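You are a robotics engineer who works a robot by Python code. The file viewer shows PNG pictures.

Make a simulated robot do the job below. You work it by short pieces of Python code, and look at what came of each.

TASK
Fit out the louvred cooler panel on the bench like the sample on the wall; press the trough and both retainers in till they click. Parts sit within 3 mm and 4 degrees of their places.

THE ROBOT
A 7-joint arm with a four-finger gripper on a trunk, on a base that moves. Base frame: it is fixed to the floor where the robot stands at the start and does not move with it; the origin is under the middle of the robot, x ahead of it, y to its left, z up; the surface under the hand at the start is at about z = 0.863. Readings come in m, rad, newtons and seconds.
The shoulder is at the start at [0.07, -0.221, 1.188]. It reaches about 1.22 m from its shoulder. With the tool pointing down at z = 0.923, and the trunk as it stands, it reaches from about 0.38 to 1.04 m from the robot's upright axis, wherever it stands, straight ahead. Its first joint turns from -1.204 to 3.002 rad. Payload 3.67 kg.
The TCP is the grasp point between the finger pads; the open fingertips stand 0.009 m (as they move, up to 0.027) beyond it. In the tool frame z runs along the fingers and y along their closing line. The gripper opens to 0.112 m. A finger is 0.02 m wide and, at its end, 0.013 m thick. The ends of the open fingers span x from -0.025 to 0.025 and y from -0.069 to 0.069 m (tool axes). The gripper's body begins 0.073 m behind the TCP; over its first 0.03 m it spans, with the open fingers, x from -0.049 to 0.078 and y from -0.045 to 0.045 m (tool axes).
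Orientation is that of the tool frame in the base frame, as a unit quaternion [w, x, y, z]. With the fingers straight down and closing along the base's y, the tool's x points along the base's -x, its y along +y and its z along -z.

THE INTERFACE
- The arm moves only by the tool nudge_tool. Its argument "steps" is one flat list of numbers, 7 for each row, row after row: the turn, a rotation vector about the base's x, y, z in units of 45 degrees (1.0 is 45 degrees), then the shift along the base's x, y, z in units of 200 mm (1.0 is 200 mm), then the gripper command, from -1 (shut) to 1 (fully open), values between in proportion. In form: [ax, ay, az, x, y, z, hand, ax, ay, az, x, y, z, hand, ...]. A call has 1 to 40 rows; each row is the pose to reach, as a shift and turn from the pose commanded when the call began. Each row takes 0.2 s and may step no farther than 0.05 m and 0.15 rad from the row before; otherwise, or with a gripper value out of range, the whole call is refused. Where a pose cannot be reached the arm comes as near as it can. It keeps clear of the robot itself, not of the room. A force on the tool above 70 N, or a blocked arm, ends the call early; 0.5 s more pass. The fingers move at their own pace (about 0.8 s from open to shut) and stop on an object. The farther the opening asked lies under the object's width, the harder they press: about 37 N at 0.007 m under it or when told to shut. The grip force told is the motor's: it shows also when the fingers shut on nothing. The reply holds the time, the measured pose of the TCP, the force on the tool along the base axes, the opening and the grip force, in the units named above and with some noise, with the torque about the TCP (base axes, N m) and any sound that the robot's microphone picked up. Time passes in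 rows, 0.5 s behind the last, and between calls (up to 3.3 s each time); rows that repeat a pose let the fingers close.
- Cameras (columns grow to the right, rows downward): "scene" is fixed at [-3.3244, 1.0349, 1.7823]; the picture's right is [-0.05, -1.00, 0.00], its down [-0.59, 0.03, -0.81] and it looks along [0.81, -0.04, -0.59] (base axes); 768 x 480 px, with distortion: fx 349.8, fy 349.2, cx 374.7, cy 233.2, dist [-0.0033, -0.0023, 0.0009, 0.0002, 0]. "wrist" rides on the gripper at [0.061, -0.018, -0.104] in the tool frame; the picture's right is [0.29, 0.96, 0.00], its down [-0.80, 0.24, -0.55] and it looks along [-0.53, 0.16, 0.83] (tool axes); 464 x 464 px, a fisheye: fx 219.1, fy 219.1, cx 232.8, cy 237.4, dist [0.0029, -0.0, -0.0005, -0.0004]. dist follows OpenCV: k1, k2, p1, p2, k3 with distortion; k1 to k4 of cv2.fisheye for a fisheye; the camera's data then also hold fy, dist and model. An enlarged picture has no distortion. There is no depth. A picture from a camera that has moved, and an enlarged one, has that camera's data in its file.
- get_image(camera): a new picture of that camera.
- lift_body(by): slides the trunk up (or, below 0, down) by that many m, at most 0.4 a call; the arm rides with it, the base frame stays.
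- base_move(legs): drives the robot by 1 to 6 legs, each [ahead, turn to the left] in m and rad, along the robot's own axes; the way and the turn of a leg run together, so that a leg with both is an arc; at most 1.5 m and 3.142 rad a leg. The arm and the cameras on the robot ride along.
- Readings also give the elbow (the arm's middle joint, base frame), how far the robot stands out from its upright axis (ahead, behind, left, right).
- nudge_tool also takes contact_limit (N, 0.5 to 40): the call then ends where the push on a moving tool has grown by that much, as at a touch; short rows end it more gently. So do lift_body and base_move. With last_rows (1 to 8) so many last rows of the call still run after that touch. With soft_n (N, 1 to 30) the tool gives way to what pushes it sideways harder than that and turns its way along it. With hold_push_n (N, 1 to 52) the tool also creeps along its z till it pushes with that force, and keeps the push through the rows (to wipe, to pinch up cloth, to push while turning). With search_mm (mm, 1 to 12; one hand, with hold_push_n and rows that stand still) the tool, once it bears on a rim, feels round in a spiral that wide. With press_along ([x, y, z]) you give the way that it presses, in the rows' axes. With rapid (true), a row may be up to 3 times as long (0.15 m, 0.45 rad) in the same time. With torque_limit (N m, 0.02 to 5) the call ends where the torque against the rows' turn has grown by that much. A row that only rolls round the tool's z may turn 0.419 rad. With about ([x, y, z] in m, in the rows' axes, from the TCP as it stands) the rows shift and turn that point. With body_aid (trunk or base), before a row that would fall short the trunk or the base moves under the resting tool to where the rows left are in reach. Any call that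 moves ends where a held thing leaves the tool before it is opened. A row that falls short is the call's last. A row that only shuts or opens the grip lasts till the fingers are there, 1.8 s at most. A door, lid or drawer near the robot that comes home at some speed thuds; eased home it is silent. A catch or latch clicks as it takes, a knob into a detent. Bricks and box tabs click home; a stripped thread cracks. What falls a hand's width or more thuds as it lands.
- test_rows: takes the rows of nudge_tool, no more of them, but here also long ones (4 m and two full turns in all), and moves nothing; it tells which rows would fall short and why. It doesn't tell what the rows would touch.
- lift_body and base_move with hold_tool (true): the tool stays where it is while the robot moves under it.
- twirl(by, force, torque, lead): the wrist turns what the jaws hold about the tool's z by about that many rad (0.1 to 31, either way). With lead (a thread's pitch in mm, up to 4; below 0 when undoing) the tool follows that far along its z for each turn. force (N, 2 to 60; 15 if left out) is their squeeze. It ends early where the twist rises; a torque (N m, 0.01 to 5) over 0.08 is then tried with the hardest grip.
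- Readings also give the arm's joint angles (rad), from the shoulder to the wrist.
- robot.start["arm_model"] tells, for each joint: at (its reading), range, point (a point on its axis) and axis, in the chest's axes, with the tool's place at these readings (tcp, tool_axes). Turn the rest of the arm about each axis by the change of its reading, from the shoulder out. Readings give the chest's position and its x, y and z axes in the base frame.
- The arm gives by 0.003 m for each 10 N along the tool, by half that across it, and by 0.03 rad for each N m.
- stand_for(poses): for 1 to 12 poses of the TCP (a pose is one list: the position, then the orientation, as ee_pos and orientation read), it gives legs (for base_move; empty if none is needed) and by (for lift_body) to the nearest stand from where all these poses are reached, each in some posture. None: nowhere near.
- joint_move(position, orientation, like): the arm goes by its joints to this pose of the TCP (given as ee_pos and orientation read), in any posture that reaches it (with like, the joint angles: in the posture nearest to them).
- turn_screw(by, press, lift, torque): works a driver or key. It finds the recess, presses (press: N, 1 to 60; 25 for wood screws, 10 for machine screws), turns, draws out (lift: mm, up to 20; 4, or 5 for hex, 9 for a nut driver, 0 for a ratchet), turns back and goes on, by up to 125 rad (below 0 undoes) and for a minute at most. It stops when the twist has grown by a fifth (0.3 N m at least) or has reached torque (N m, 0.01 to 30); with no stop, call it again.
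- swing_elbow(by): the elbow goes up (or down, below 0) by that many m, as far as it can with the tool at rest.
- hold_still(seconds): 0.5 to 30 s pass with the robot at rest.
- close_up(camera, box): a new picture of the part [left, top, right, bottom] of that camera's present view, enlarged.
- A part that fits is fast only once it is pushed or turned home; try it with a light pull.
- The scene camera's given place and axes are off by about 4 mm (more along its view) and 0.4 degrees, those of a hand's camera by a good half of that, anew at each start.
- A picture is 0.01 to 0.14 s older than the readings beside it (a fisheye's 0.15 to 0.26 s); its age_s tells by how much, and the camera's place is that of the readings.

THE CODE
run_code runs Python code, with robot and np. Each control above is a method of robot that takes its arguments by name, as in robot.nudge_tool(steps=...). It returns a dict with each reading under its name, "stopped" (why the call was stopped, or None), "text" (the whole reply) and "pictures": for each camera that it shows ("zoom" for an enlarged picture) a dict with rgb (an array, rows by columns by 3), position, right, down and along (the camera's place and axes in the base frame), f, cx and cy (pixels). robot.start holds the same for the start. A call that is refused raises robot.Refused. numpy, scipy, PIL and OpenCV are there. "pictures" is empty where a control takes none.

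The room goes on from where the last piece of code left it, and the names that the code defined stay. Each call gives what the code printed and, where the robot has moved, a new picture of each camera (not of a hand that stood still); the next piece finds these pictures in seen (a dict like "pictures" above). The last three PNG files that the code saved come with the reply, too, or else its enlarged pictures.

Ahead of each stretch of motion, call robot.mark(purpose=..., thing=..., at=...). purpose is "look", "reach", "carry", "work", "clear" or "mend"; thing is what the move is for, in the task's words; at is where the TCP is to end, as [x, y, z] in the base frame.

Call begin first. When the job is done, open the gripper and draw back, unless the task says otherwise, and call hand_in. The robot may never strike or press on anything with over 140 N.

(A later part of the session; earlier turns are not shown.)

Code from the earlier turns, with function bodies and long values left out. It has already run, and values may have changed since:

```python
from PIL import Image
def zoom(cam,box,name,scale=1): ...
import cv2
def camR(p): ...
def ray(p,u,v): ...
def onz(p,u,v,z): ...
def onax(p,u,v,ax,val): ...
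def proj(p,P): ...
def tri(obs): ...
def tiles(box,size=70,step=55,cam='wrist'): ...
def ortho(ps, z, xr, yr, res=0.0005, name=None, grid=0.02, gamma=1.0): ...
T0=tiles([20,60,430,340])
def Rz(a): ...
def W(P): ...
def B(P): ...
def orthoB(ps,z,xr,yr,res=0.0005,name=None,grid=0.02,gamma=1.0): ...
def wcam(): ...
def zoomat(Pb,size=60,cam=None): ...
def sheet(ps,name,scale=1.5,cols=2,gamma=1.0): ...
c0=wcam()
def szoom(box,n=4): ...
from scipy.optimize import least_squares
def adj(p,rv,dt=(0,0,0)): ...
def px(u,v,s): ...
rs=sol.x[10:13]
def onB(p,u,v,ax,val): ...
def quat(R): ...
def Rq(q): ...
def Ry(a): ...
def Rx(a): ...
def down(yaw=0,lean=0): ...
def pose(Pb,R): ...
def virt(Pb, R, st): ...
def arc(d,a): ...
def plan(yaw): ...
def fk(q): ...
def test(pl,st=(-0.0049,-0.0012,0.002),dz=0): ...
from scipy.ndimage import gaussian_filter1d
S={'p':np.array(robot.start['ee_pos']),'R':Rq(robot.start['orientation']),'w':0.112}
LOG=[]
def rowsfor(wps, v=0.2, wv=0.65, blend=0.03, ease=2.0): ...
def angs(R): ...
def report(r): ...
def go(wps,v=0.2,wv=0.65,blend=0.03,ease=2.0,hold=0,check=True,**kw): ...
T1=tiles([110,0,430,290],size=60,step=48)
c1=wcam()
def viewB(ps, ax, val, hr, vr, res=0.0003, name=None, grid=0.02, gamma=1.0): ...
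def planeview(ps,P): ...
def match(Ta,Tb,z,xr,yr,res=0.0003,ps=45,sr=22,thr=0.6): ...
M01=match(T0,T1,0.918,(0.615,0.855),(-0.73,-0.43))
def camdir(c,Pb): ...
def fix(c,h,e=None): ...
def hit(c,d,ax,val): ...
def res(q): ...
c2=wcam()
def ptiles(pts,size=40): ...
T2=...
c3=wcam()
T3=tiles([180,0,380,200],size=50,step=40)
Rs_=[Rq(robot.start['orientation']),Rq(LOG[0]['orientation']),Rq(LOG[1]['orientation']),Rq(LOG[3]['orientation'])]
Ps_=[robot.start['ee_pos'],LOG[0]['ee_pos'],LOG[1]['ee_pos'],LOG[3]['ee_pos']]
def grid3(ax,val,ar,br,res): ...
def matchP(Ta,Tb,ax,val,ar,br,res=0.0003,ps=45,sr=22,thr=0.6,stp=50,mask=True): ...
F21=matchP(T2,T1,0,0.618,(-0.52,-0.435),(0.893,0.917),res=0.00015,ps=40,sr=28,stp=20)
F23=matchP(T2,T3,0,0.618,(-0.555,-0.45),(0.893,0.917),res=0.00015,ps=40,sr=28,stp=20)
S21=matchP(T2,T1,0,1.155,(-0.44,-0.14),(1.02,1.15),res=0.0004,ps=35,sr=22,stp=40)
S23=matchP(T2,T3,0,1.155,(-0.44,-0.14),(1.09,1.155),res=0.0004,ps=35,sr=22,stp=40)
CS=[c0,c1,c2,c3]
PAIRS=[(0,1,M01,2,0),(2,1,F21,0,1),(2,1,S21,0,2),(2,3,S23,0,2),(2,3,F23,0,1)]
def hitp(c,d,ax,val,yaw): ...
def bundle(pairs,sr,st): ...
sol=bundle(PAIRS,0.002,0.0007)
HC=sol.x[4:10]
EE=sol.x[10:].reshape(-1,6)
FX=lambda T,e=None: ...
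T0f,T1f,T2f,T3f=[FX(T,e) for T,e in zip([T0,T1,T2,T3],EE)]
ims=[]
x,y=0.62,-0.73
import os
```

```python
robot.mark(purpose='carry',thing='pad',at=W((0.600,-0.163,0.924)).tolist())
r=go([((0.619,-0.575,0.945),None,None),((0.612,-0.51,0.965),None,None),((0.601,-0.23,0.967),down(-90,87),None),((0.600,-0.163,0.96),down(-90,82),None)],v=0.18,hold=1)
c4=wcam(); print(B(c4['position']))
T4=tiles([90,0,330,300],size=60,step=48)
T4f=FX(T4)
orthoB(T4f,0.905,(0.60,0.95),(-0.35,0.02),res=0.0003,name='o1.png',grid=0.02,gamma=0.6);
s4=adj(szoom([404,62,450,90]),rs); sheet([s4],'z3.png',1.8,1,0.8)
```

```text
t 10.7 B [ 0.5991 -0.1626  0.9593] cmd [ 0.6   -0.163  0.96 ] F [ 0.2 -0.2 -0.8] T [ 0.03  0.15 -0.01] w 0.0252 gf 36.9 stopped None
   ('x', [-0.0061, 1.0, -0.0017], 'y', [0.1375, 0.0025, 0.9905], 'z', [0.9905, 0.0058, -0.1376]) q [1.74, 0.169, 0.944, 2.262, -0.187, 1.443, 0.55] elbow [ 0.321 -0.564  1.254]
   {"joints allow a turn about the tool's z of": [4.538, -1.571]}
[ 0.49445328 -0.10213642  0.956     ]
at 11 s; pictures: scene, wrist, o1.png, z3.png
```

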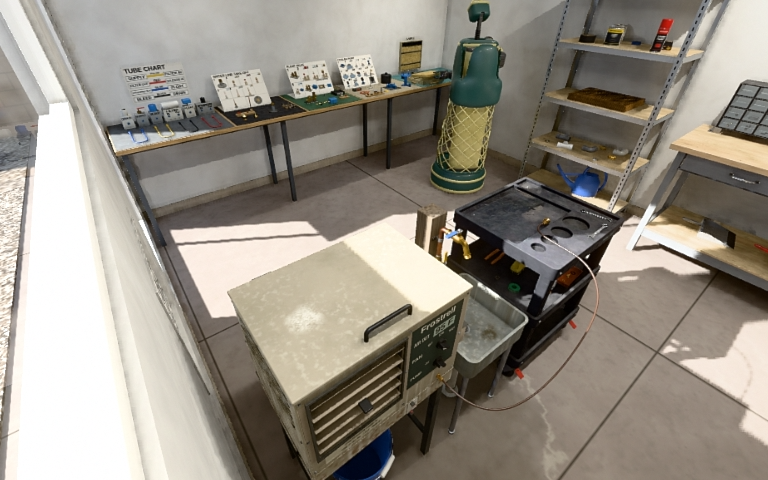

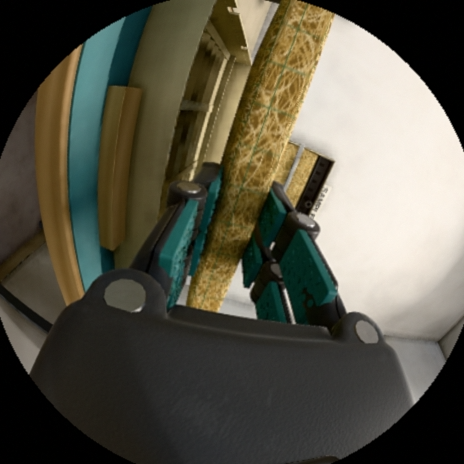

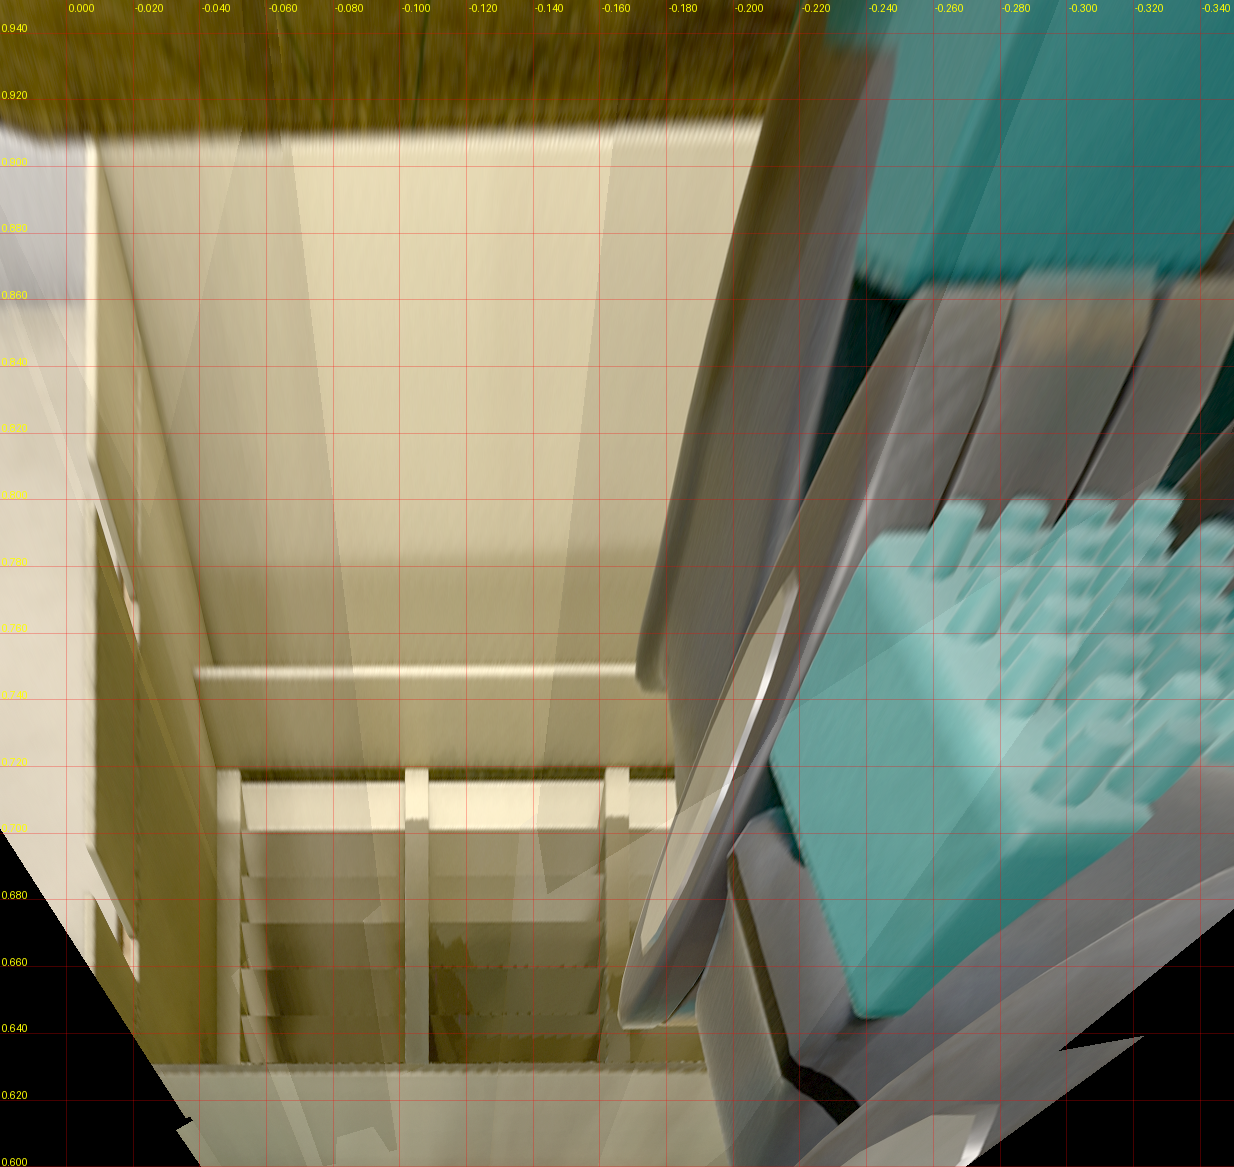

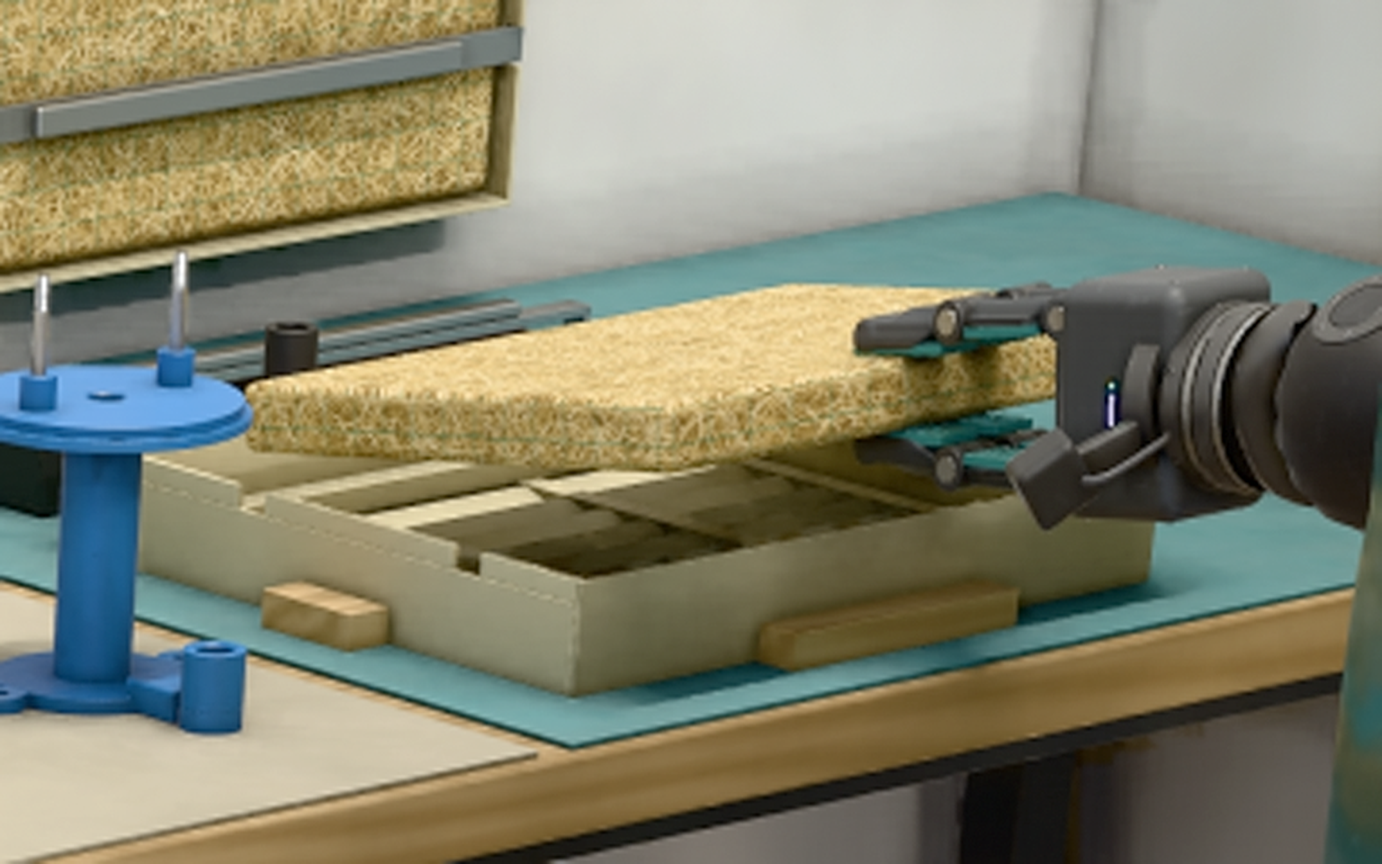

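```python
c3f=fix(c3,HC,EE[3]); c4f=fix(c4,HC)
def carry(Pb,ca,cb): return B((W(Pb)-ca['position'])@camR(ca)@camR(cb).T+cb['position'])
PADC=np.array([[0.619,-0.4291,0.893],[0.619,-0.7275,0.893],[0.853,-0.4291,0.893],[0.853,-0.7275,0.893]])
print(carry(PADC,c3f,c4f).round(4))
r=go([((0.600,-0.163,0.929),down(-90,80),None)],v=0.07)
r=go([((0.600,-0.163,0.921),None,None)],v=0.012,ease=0,contact_limit=3)
s5=adj(szoom([404,62,450,90]),rs); sheet([s5],'z3.png',1.8,1,0.8)
```

```text
[[ 0.5955 -0.0108  0.9472]
 [ 0.5978 -0.3092  0.9475]
 [ 0.8272 -0.009   0.9147]
 [ 0.8295 -0.3074  0.915 ]]
t 12.1 B [ 0.6    -0.1623  0.928 ] cmd [ 0.6   -0.163  0.929] F [ 0.4  0.4 -1.1] T [ 0.03  0.1  -0.02] w 0.0252 gf 36.2 stopped None
   ('x', [-0.0034, 1.0, 0.0], 'y', [0.1732, 0.0006, 0.9849], 'z', [0.9849, 0.0034, -0.1732]) q [1.703, 0.155, 0.922, 2.234, -0.19, 1.436, 0.559] elbow [ 0.331 -0.56   1.236]
   {"joints allow a turn about the tool's z of": [4.538, -1.571]}
t 13.5 B [ 0.6004 -0.1638  0.9234] cmd [ 0.6004 -0.1638  0.9234] F [-0.8 -0.2  1.5] T [-0.01 -0.03 -0.04] w 0.0252 gf 37.1 stopped stopped in row 4: the force on the tool changed by as much as was asked; the commanded pose now lies on the row's line, as far along as the tool got
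   ('x', [-0.0033, 1.0, 0.0013], 'y', [0.1708, -0.0007, 0.9853], 'z', [0.9853, 0.0035, -0.1708]) q [1.698, 0.154, 0.915, 2.231, -0.199, 1.438, 0.56] elbow [ 0.327 -0.56   1.229]
   {"joints allow a turn about the tool's z of": [4.538, -1.571], 'stopped in row 4': "the force on the tool changed by as much as was asked; the commanded pose now lies on the row's line, as far along as the tool got"}
at 13 s; pictures: scene, wrist, z3.png
```

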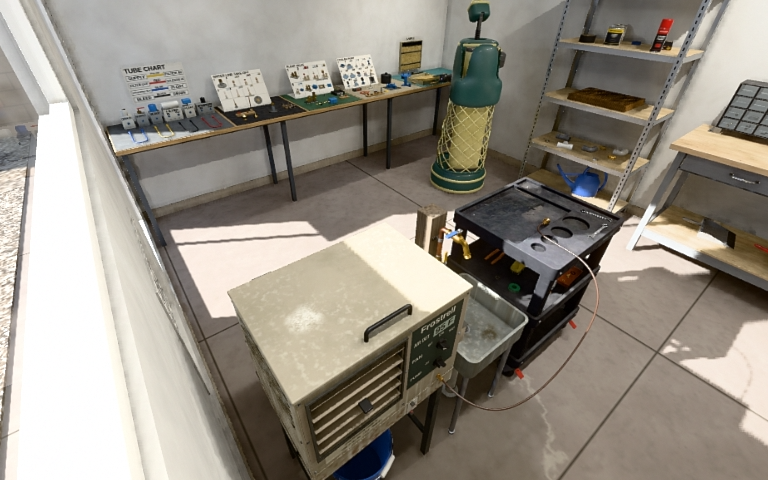

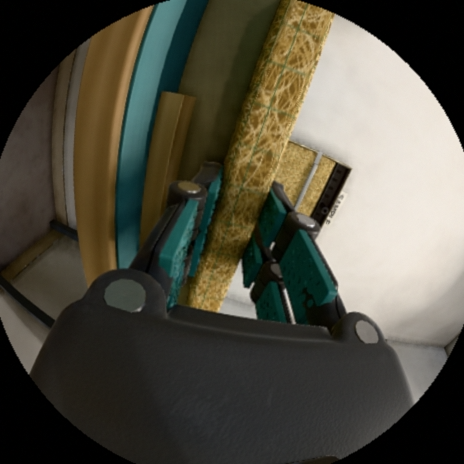

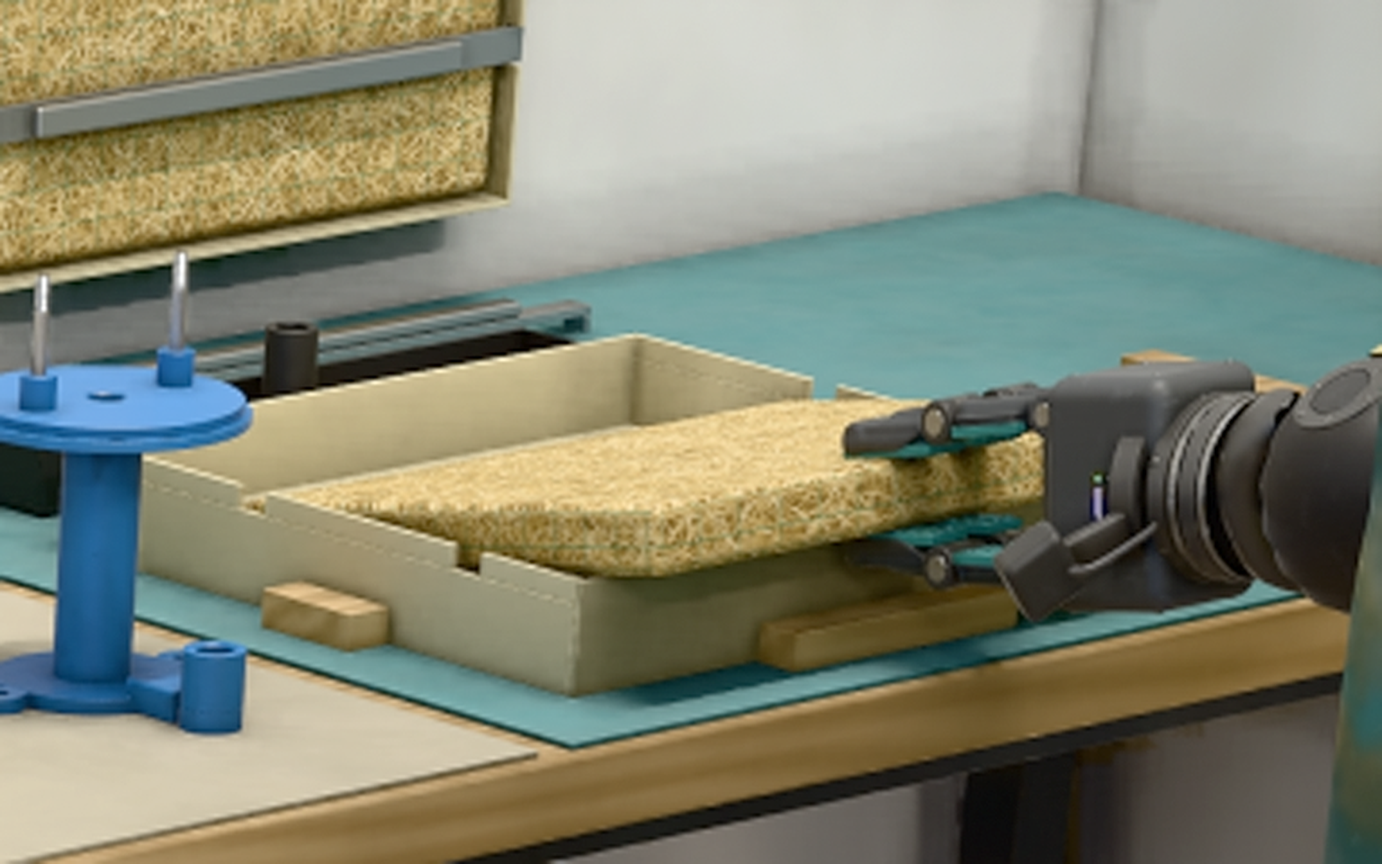

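```python
S['p']=W((0.600,-0.163,0.9234)); S['R']=down(-90,80)
r=go([((0.600,-0.163,0.9234),None,0.038)],ease=0)
robot.mark(purpose='work',thing='pad',at=W((0.617,-0.161,0.924)).tolist())
r=go([((0.564,-0.162,0.9297),None,None),((0.561,-0.161,0.929),None,0.025),((0.562,-0.161,0.928),None,0.0)],v=0.08,blend=0.004,ease=1)
s5=adj(szoom([404,62,450,90]),rs); sheet([s5],'z3.png',1.8,1,0.8)
```

```text
t 14.0 B [ 0.6005 -0.1642  0.9232] cmd [ 0.6    -0.163   0.9234] F [ 0.6  0.1 -0.1] T [-0.02 -0.01  0.03] w 0.0383 gf 0.1 stopped None
   ('x', [-0.0033, 1.0, 0.0013], 'y', [0.1708, -0.0007, 0.9853], 'z', [0.9853, 0.0035, -0.1708]) q [1.698, 0.155, 0.915, 2.229, -0.199, 1.438, 0.56] elbow [ 0.327 -0.56   1.229]
   {'mean force': [0.07, -0.05, 0.43], "joints allow a turn about the tool's z of": [4.538, -1.571]}
t 15.6 B [ 0.5623 -0.1618  0.9285] cmd [ 0.562 -0.161  0.928] F [ 0.1 -0.8  0.5] T [-0.02  0.    0.03] w 0.0 gf 27.0 stopped None
   ('x', [-0.0047, 1.0, 0.0002], 'y', [0.1702, 0.0006, 0.9854], 'z', [0.9854, 0.0046, -0.1702]) q [1.696, 0.168, 0.901, 2.313, -0.215, 1.506, 0.552] elbow [ 0.322 -0.563  1.231]
   {"joints allow a turn about the tool's z of": [4.538, -1.571]}
at 16 s; pictures: scene, wrist, z3.png
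```

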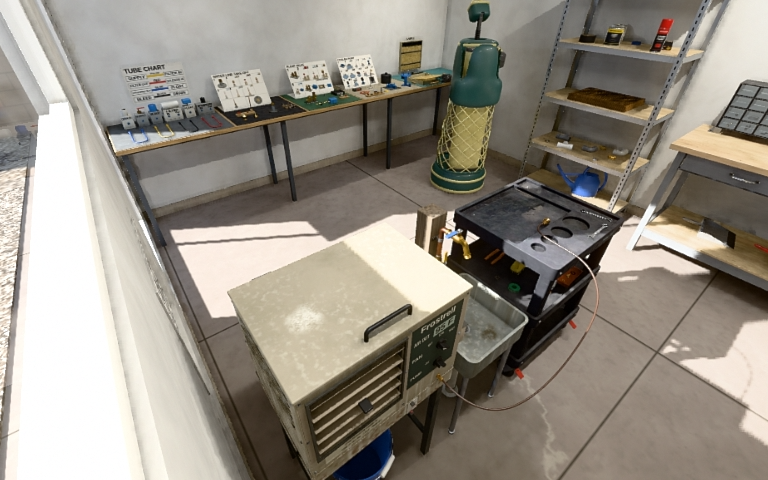

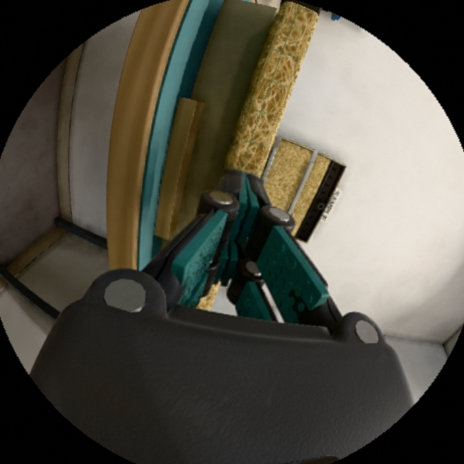

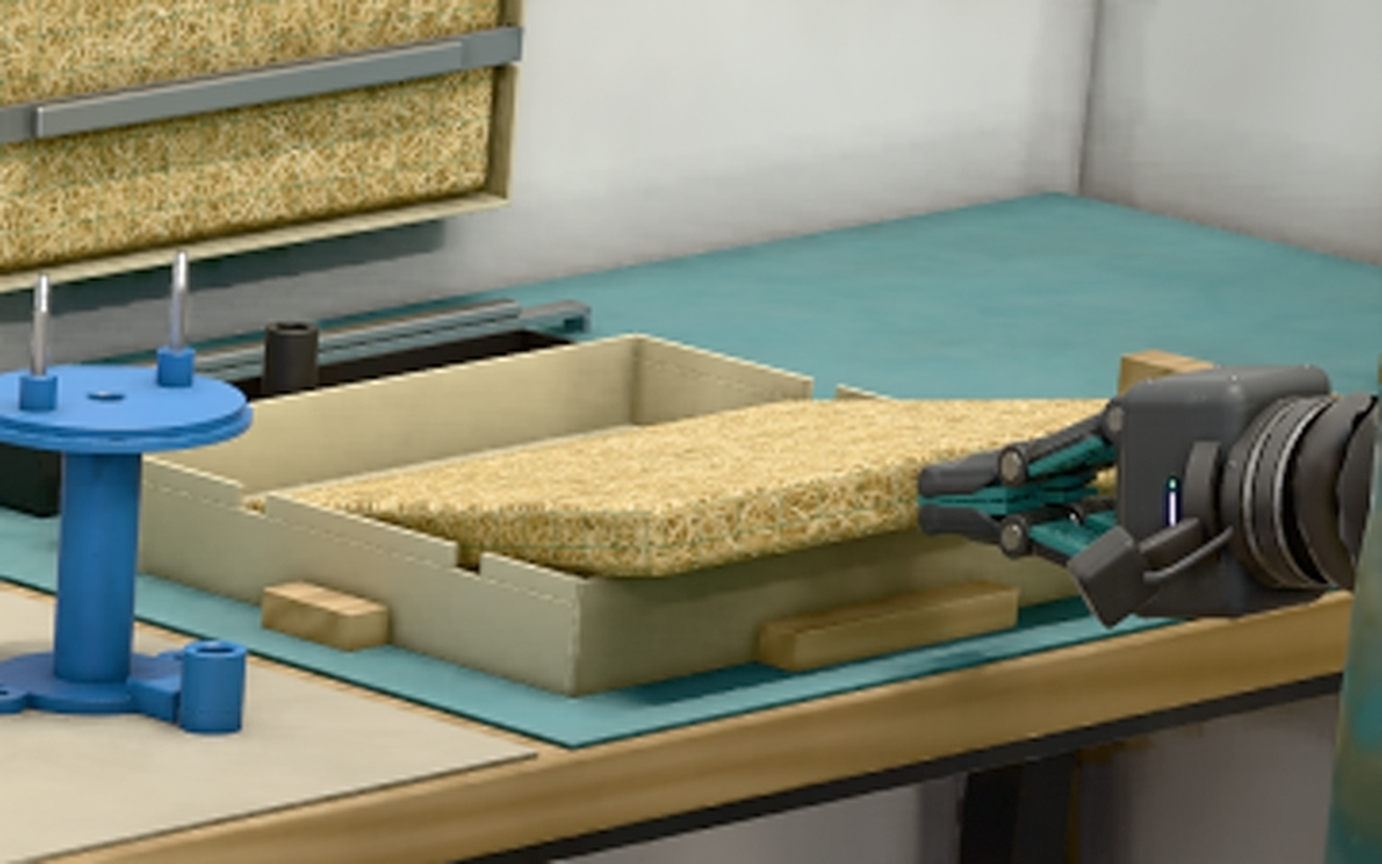

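```python
r=go([((0.618,-0.161,0.924),Rz(-0.005)@down(-90,80),None)],v=0.06,ease=1)
s6=adj(szoom([404,62,450,90]),rs); sheet([s6],'z3.png',1.8,1,0.8)
```

```text
t 17.2 B [ 0.6177 -0.1602  0.9246] cmd [ 0.618 -0.161  0.924] F [-0.2  0.5  0.8] T [ 0.   -0.01 -0.03] w 0.0 gf 26.9 stopped None
   ('x', [-0.0047, 1.0, 0.0002], 'y', [0.1702, 0.0006, 0.9854], 'z', [0.9854, 0.0046, -0.1702]) q [1.7, 0.143, 0.925, 2.192, -0.185, 1.405, 0.564] elbow [ 0.33  -0.554  1.23 ]
   {"joints allow a turn about the tool's z of": [4.538, -1.571]}
at 17 s; pictures: scene, wrist, z3.png
```

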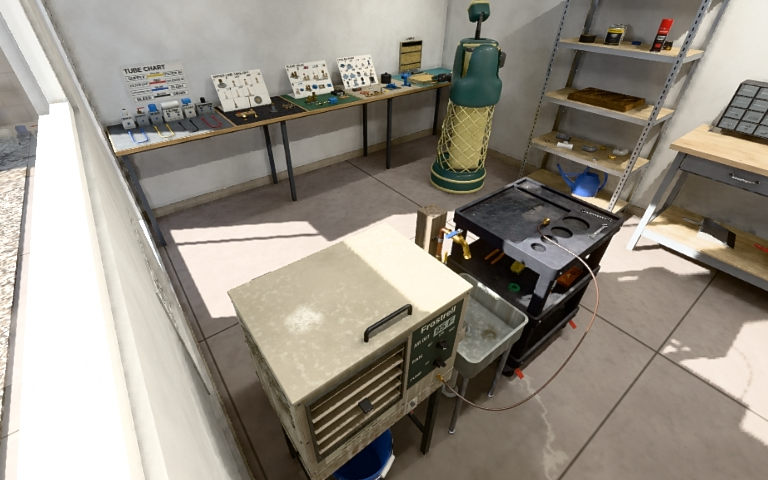

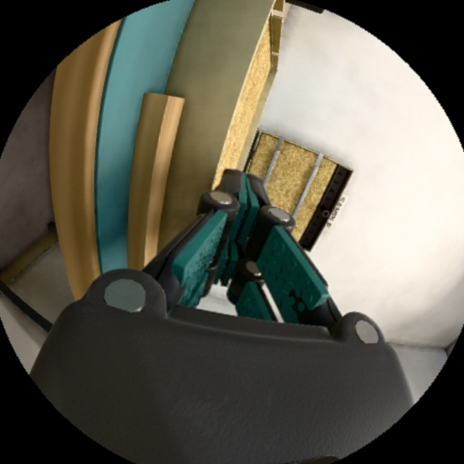

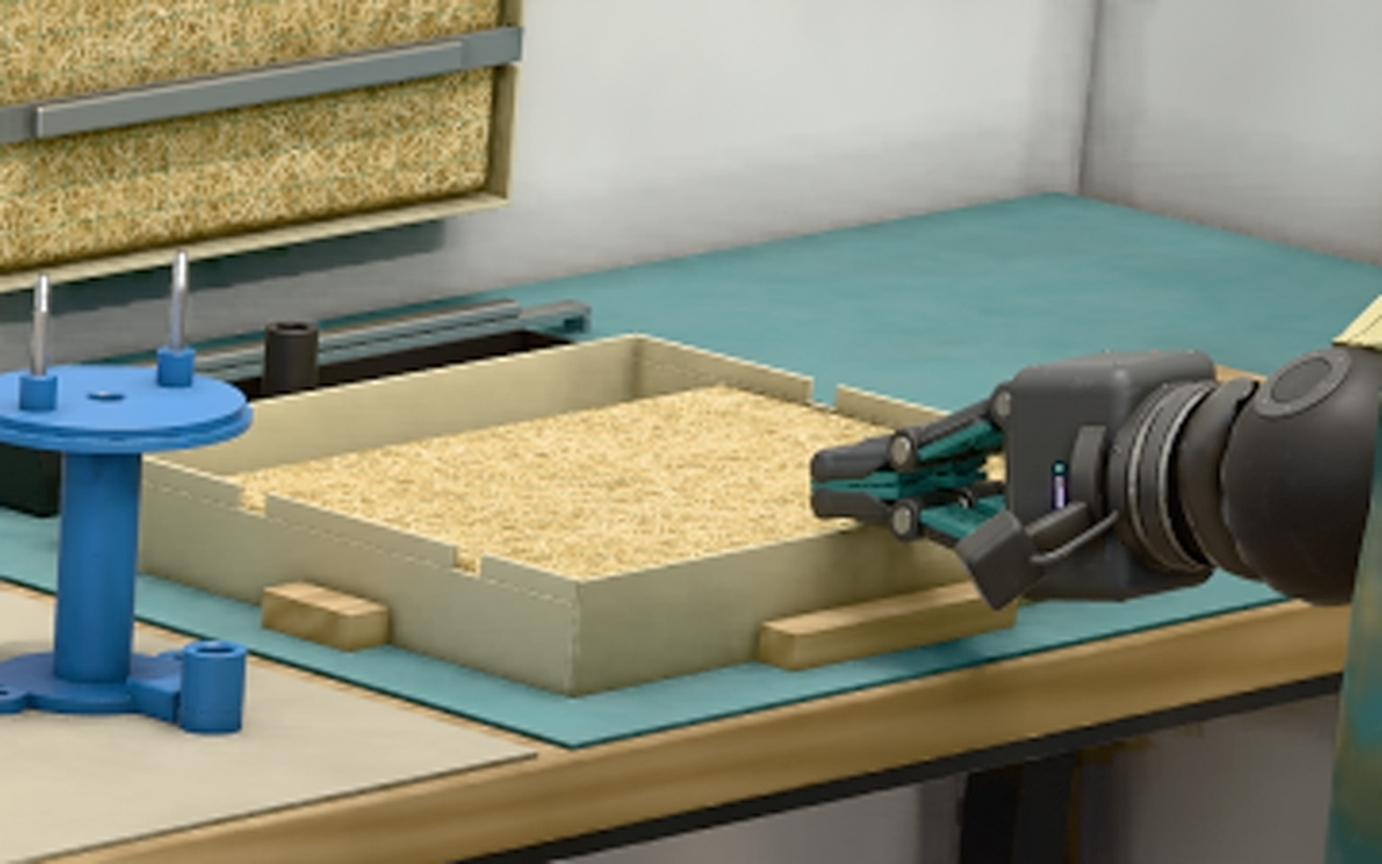

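```python
robot.mark(purpose='reach',thing='trough',at=W((0.99,-0.1835,0.922)).tolist())
r=go([((0.635,-0.162,0.965),down(-80,68),0.005),((0.77,-0.168,1.03),down(0,0),0.03)],hold=1)
c5=wcam(); print(B(c5['position']))
T5=tiles([60,20,400,310],size=56,step=48); T5f=FX(T5)
orthoB(T5f,0.9035,(0.60,1.03),(-0.40,0.02),res=0.0003,name='o1.png',grid=0.02,gamma=0.8);
```

```text
t 22.2 B [ 0.7705 -0.1672  1.0297] cmd [ 0.77  -0.168  1.03 ] F [-0.9  0.4 -0.3] T [-0.03 -0.02  0.  ] w 0.03 gf 0.1 stopped None
   ('x', [-1.0, 0.0028, 0.0038], 'y', [0.0028, 1.0, 0.0012], 'z', [-0.0038, 0.0012, -1.0]) q [2.232, -0.297, 0.757, 1.292, -0.496, -1.042, 0.37] elbow [ 0.364 -0.307  1.47 ]
   {"joints allow a turn about the tool's z of": [0.175, -3.665]}
[ 0.71161138 -0.18464021  1.1334    ]
at 22 s; pictures: scene, wrist, o1.png
```

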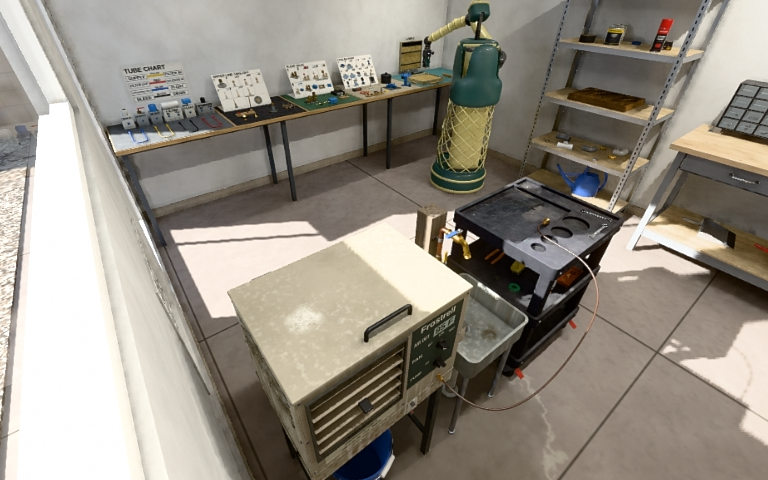

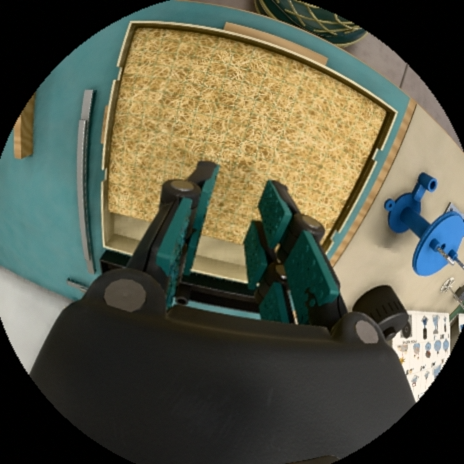

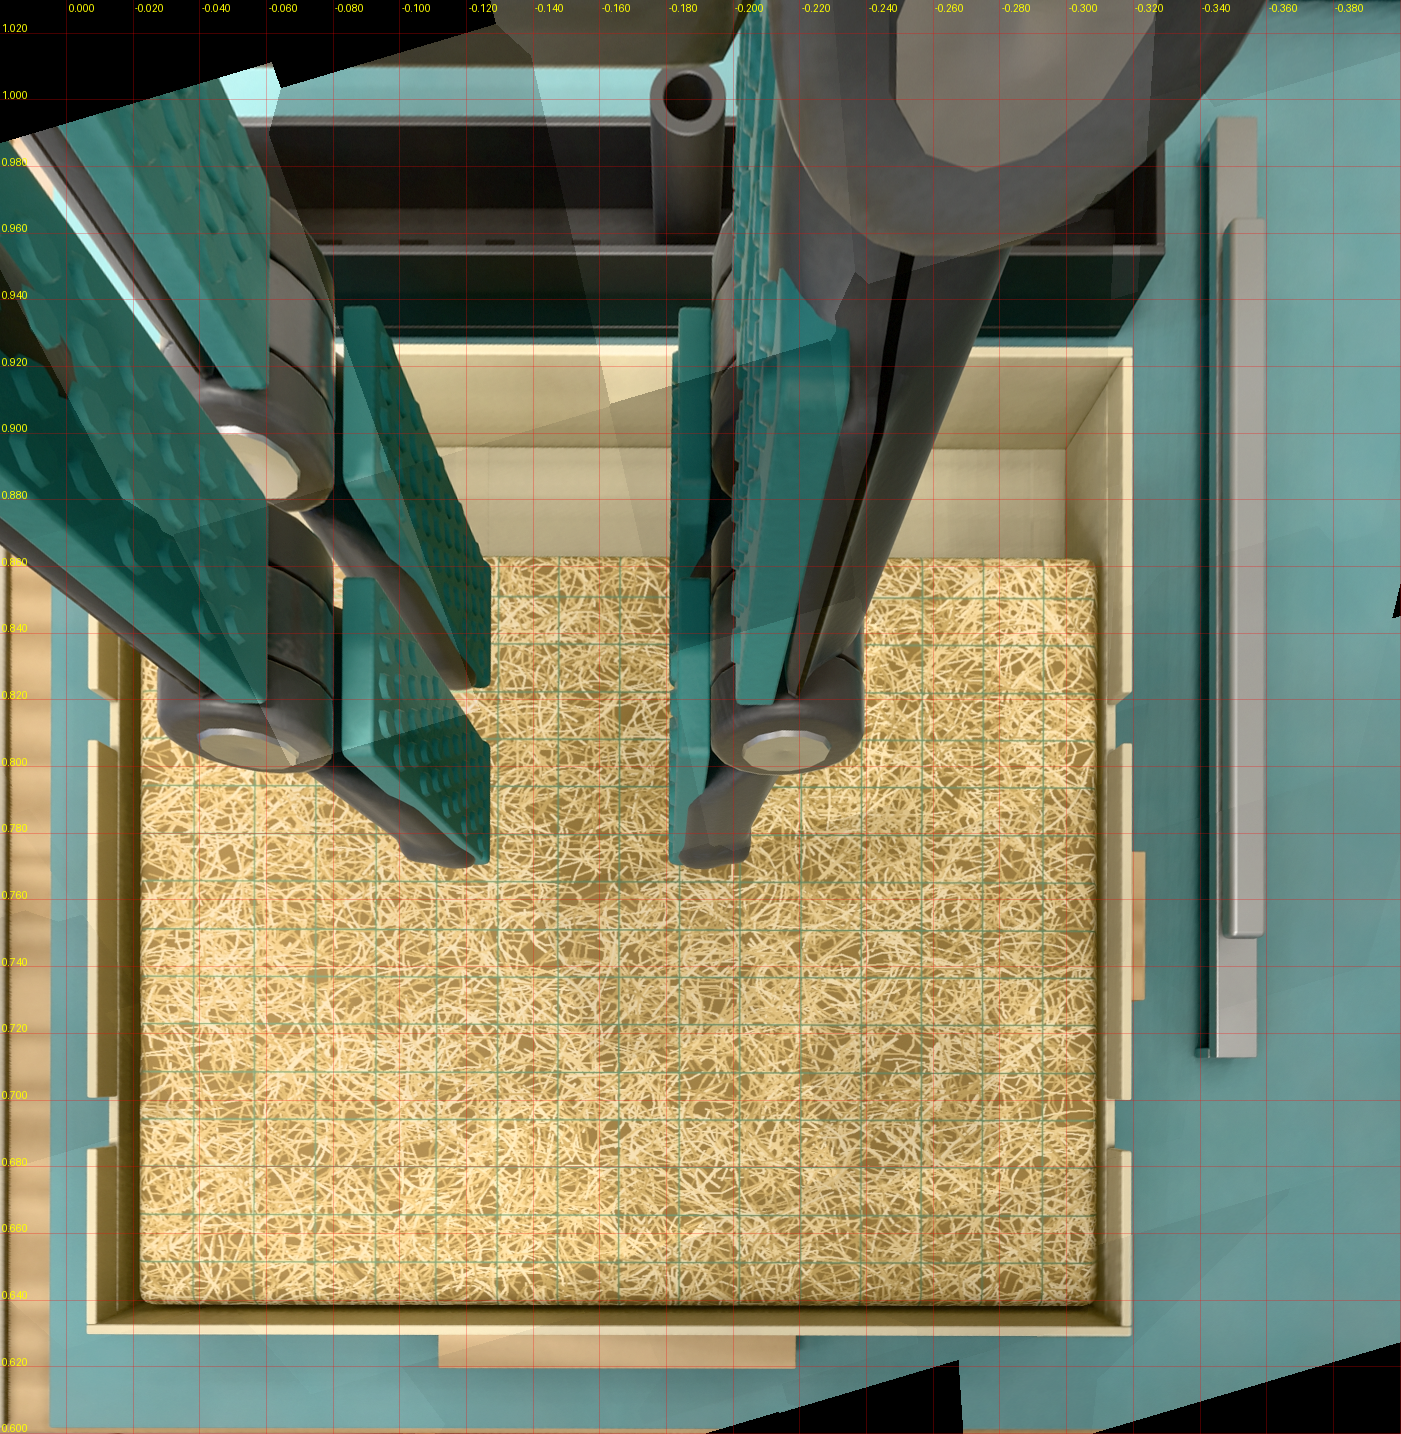

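```python
from scipy.signal import find_peaks
def prof(ps,ax,val,along,rng,band,res=0.00005,nb=60):
    # mean colour across 'band' on plane[ax]=val, as a function of coordinate 'along'
    oth=[k for k in range(3) if k not in(ax,along)][0]
    t=np.arange(rng[0],rng[1],res); bb=np.linspace(band[0],band[1],nb)
    P=np.zeros((nb,len(t),3)); P[...,ax]=val; P[...,along]=t[None]; P[...,oth]=bb[:,None]
    return t,planeview(ps,W(P)).astype(float).mean(0)
def edges(ps,ax,val,along,rng,band,thr=12,sg=0.00015,nb=60):
    t,c=prof(ps,ax,val,along,rng,band,nb=nb); res=t[1]-t[0]
    g=gaussian_filter1d(c,sg/res,axis=0,order=1)/res/1000; m=np.linalg.norm(g,axis=1)/np.sqrt(3)
    pk,_=find_peaks(m,height=thr,prominence=thr/2)
    return [(round(float(t[i]),4),int(m[i]*np.sign(g[i].sum()))) for i in pk]
def greens(ps,ax,val,along,rng,band):
    t,c=prof(ps,ax,val,along,rng,band,res=0.0001,nb=300); s=gaussian_filter1d((c[:,1]-c[:,0]),3); s-=gaussian_filter1d(s,30)
    pk,_=find_peaks(s,height=s.max()*0.3,distance=80); return t[pk].round(4)
print('mine y walls',edges(T5f,2,0.9035,1,(-0.03,0),(0.71,0.79)),edges(T5f,2,0.9035,1,(-0.323,-0.30),(0.705,0.725)))
print('mine x walls',edges(T5f,2,0.9035,0,(0.625,0.645),(-0.29,-0.25)),edges(T5f,2,0.9035,0,(0.85,0.93),(-0.29,-0.27)))
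gy=greens(T5f,2,0.9035,1,(-0.30,-0.03),(0.70,0.76)); gx=greens(T5f,2,0.9035,0,(0.645,0.858),(-0.30,-0.245)); print(gy,np.polyfit(np.arange(len(gy))-7,gy,1)); print(gx,np.polyfit(np.arange(len(gx))-7,gx,1))
print('cam',B(fix(c5,HC)['position']))
print('sample y walls',edges(T1f,0,1.14,1,(-0.15,-0.125),(1.0,1.07),8),edges(T1f,0,1.14,1,(-0.455,-0.435),(1.0,1.07),8))
print('sample z walls',edges(T1f,0,1.14,2,(0.90,0.925),(-0.43,-0.36),8),edges(T1f,0,1.14,2,(1.14,1.21),(-0.43,-0.38),8))
gy=greens(T1f,0,1.14,1,(-0.435,-0.225),(1.103,1.145)); gx=greens(T1f,0,1.14,2,(0.92,1.142),(-0.435,-0.37)); print(gy,gx,B(fix(c1,HC,EE[1])['position']))
```

```text
mine y walls [(-0.022, -151), (-0.0156, 95), (-0.015, -90), (-0.0091, 153), (-0.0061, -178)] [(-0.3193, 205), (-0.3164, -119), (-0.3119, 69), (-0.3114, -74), (-0.3108, -48), (-0.3088, 62), (-0.3076, 39), (-0.302, 23), (-0.3013, -13)]
mine x walls [(0.6294, 212), (0.6323, -149), (0.6362, -37), (0.6384, 104), (0.6401, 41), (0.6414, 30)] [(0.8503, -94), (0.8509, 124), (0.8517, -47), (0.8531, 28), (0.8545, 14), (0.8564, -29), (0.859, 16), (0.8595, -13), (0.8598, 13), (0.8603, -26), (0.8611, -12), (0.8615, 15), (0.8624, -77), (0.863, 28), (0.8952, -73), (0.8959, 13), (0.923, 82), (0.9239, -16), (0.926, -182), (0.9289, -73)]
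[-0.2927 -0.2746 -0.2563 -0.2382 -0.2201 -0.2018 -0.1837 -0.1655 -0.1472 -0.1292 -0.1108 -0.0927 -0.0745 -0.0561 -0.038 ] [ 0.01819464 -0.16542667]
[0.6512 0.6654 0.6798 0.694  0.7081 0.7225 0.7367 0.7509 0.7653 0.7794 0.7938 0.808  0.8221 0.8365 0.8506] [0.01424786 0.75095333]
cam [ 0.71032805 -0.18464021  1.13258288]
sample y walls [(-0.1481, -10), (-0.144, -52), (-0.14, 21), (-0.1354, 95), (-0.1324, 10)] [(-0.4488, -11), (-0.447, -11), (-0.4462, 78), (-0.4449, 73), (-0.4431, 14), (-0.4421, -188), (-0.4412, 9), (-0.4395, 21), (-0.438, 30)]
sample z walls [(0.9043, -12), (0.9054, 138), (0.9066, -10), (0.9075, 37), (0.9085, -49), (0.9107, -82), (0.9133, 31), (0.9156, 31), (0.9188, 8)] [(1.141, 11), (1.1419, -9), (1.1448, -83), (1.153, 50), (1.1547, 30), (1.1557, -66), (1.1619, -10), (1.1782, -8), (1.1937, 35), (1.1948, -14), (1.1963, -24), (1.1989, 165), (1.2001, -10), (1.201, 25), (1.2019, -30)]
[-0.4214 -0.4029 -0.3841 -0.3656 -0.3471 -0.3284 -0.3098 -0.2913 -0.2725 -0.2539 -0.2352] [0.9269 0.9414 0.9561 0.9747 0.9848 0.9996 1.0141 1.0286 1.0433 1.0578 1.0725 1.1015 1.1163 1.1308] [ 0.48107509 -0.46051246  1.0343608 ]
at 22 s; pictures: none, as the robot has not moved
```

```python
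robot.mark(purpose='reach',thing='trough',at=W((0.99,-0.186,0.922)).tolist())
r=robot.base_move(legs=[[0.10,0.60]],hold_tool=True); report(r); print(r['text'])
```

```text
t 27.8 B [ 0.7705 -0.1671  1.0293] cmd [ 0.77  -0.168  1.03 ] F [0.2 0.2 0.9] T [-0.01 -0.01 -0.01] w 0.03 gf 0.0 stopped None
   ('x', [-1.0, -0.0036, -0.0006], 'y', [-0.0036, 1.0, 0.0019], 'z', [0.0006, 0.0019, -1.0]) q [2.546, 0.197, 0.332, 1.969, -0.536, -0.714, 0.592] elbow [ 0.477 -0.342  1.594]
time_s: 27.8
ee_pos: [0.7291, 0.3, 1.0293]
orientation: [0.0, -0.299, 0.954, 0.001]
force: [0.0, 0.3, 0.9]
torque: [0.0, -0.01, -0.01]
gripper_width: 0.03
grasp_force: 0.0
joint angles: [2.546, 0.197, 0.332, 1.969, -0.536, -0.714, 0.592]
elbow: [0.5869, -0.011, 1.5937]
trunk travel left (down, up): [-0.636, 0.204]
robot x, y, heading: [0.0919, 0.0334, 0.595]
stands out: [0.746, 0.28, 0.3, 0.39]
chest position: [0.0952, 0.0287, 1.1893]
chest axes: [[0.8249, 0.5653, -0.0003], [-0.5653, 0.8249, 0.0002], [0.0003, 0.0, 1.0]]
at 28 s; pictures: scene, wrist
```

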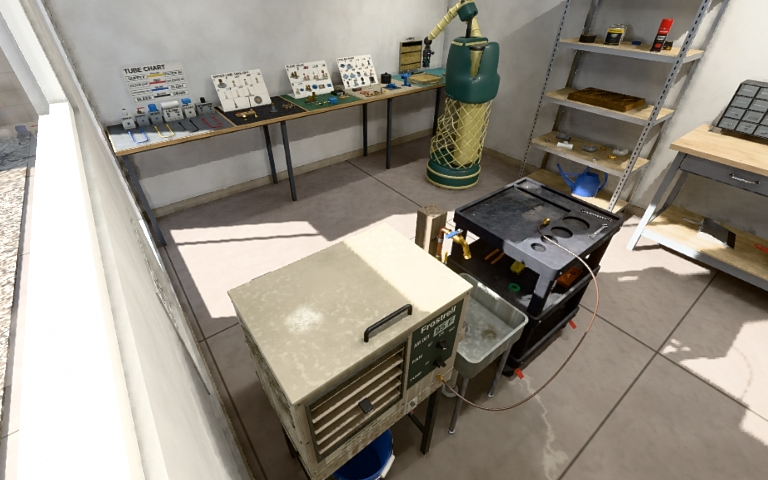

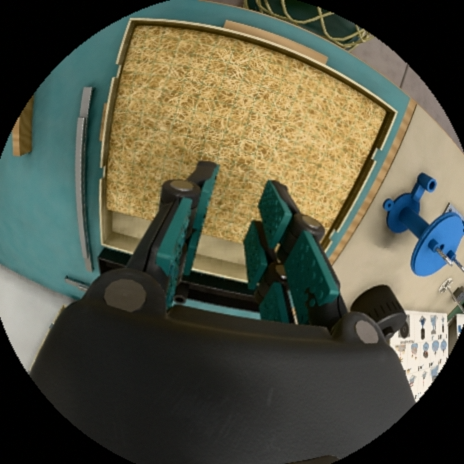

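```python
def edge1(ps,ax,val,along,guess,band,sign=0,win=0.0012,thr=8):
    E=[e for e in edges(ps,ax,val,along,(guess-win-0.0007,guess+win+0.0007),band,thr=thr,nb=30) if (sign==0 or e[1]*sign>0) and abs(e[0]-guess)<=win]
    return max(E,key=lambda e:abs(e[1]))[0] if E else None
obs=[]
for x in (0.645,0.67,0.71,0.79,0.835):
    obs.append(('L',[x,edge1(T5f,2,0.9035,1,-0.0062,(x-0.006,x+0.006),-1),0.9035]))
for x in (0.645,0.67,0.715,0.79,0.84,0.88,0.91):
    obs.append(('R',[x,edge1(T5f,2,0.9035,1,-0.3195,(x-0.006,x+0.006),1),0.9035]))
for y in (-0.02,-0.06,-0.1,-0.23,-0.27,-0.305):
    obs.append(('N',[edge1(T5f,2,0.9035,0,0.6296,(y-0.006,y+0.006),1),y,0.9035]))
for y in (-0.11,-0.14,-0.17,-0.28,-0.305):
    obs.append(('F',[edge1(T5f,2,0.9035,0,0.926,(y-0.006,y+0.006),-1),y,0.9035]))
obs=[o for o in obs if None not in o[1]]
c5h=fix(c5,HC); dd=camdir(c5h,np.array([o[1] for o in obs]))
def res(q):
    P=hit(fix(c5,HC,np.r_[q[:3],0,0,0]),dd,2,0.9035)
    return np.array([(p[1 if o[0] in 'LR' else 0]-q[3+'LRNF'.index(o[0])])/1e-4 for p,o in zip(P,obs)])
so=least_squares(res,np.r_[0,0,0,-0.006,-0.319,0.63,0.926],x_scale=1e-3); print(so.x.round(4),so.fun.round(1))
E5=np.r_[so.x[:3],0,0,0]; REF=FX(T5,E5); PL,PR,PN,PF=so.x[3:]; ZP=0.8944; ZR=0.9035
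def locate(T,c,xr=(0.645,0.865),yr=(-0.308,-0.02),e0=None):
    e=np.zeros(6) if e0 is None else e0
    for it in range(2):
        M=matchP(REF,FX(T,e),2,ZP,xr,yr,res=0.0003,ps=30,sr=22 if it==0 else 6,stp=40,thr=0.75)
        d=camdir(fix(c,HC,e),M[:,1])
        f=lambda q:np.r_[((hit(fix(c,HC,q),d,2,ZP)-M[:,0])[:,:2]/1e-4).ravel(),q[:3]/0.004,q[3:]/0.003]
        so=least_squares(f,e,x_scale=1e-3,loss='soft_l1'); e=so.x
    print('locate: rot mrad',(B(e[:3])*1000).round(1),'shift mm',(B(e[3:])*1000).round(1),'rms',np.sqrt(np.mean(so.fun**2)).round(2)/10)
    return e
c6=wcam(); T6=tiles([60,20,400,310],size=56,step=48); E6=locate(T6,c6); T6f=FX(T6,E6)
for nm,y in(('left',PL-0.0015),('right',PR+0.0015)):
    print(nm,edges(REF,2,ZR,0,(0.675,0.71),(y-0.0005,y+0.0005),30),edges(REF,2,ZR,0,(0.80,0.83),(y-0.0005,y+0.0005),30))
orthoB(T6f,0.914,(0.94,1.03),(-0.23,-0.14),res=0.0001,name='o1.png',grid=0.01,gamma=0.6);
```

```text
[-0.0015 -0.0021  0.0023 -0.0069 -0.32    0.6298  0.9268] [-0.3 -0.6 -0.4  1.   0.3 -1.2  0.2  0.   0.3  0.2 -0.1  0.4  0.1  0.7  0.3  0.1 -0.3 -0.8 -0.1  0.3  0.6 -0.4 -0.3]
263 shift mm [-2.04 -0.26  0.  ] [0.42 0.38 0.  ]
287 shift mm [-0. -0.  0.] [0.02 0.01 0.  ]
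locate: rot mrad [-2.7 -2.5  4.9] shift mm [ 1.6  0.9 -0.7] rms 0.017
left [(0.6852, -169), (0.7006, 194)] [(0.8077, -181), (0.8231, 124)]
right [(0.6852, -141), (0.7006, 228)] [(0.8078, -202), (0.8231, 124)]
at 28 s; pictures: o1.png
```

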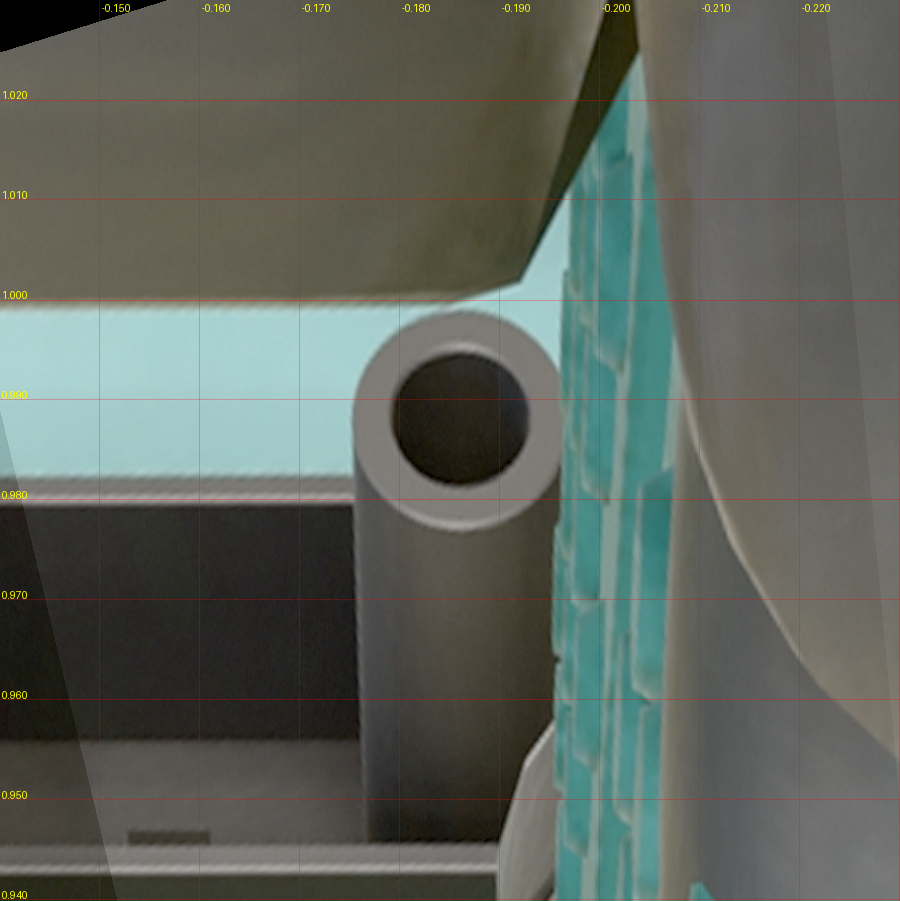

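```python
r=go([((0.975,-0.186,0.985),None,0.042),((0.987,-0.1865,0.955),None,None),((0.987,-0.1865,0.9275),None,None)],v=0.16,blend=0.02,hold=1)
c7=wcam(); T7=tiles([40,0,440,310],size=56,step=48); E7=locate(T7,c7,xr=(0.80,0.868)); T7f=FX(T7,E7)
orthoB(T7f,0.890,(0.82,1.14),(-0.42,0.02),res=0.0003,name='o1.png',grid=0.02,gamma=0.7);
```

```text
t 30.9 B [ 0.9865 -0.1847  0.9268] cmd [ 0.987  -0.1865  0.9275] F [-0.7 -0.8 -0.2] T [-0.02  0.01  0.  ] w 0.0418 gf 0.0 stopped None
   ('x', [-1.0, -0.0036, 0.0001], 'y', [-0.0036, 1.0, 0.0063], 'z', [-0.0001, 0.0063, -1.0]) q [2.124, 0.161, 0.361, 1.349, -0.506, -0.883, 0.396] elbow [ 0.621 -0.323  1.427]
   {"joints allow a turn about the tool's z of": [3.142, -3.665]}
tile 408 0 the op, or a key or number that it needs
5 shift mm [-5.29  3.7   0.  ] [0.15 0.27 0.  ]
6 shift mm [-0.01  0.01  0.  ] [0.02 0.03 0.  ]
locate: rot mrad [-0.5 -0.6  0.1] shift mm [ 2.8 -2.  -4. ] rms 0.041999999999999996
at 31 s; pictures: scene, wrist, o1.png
```

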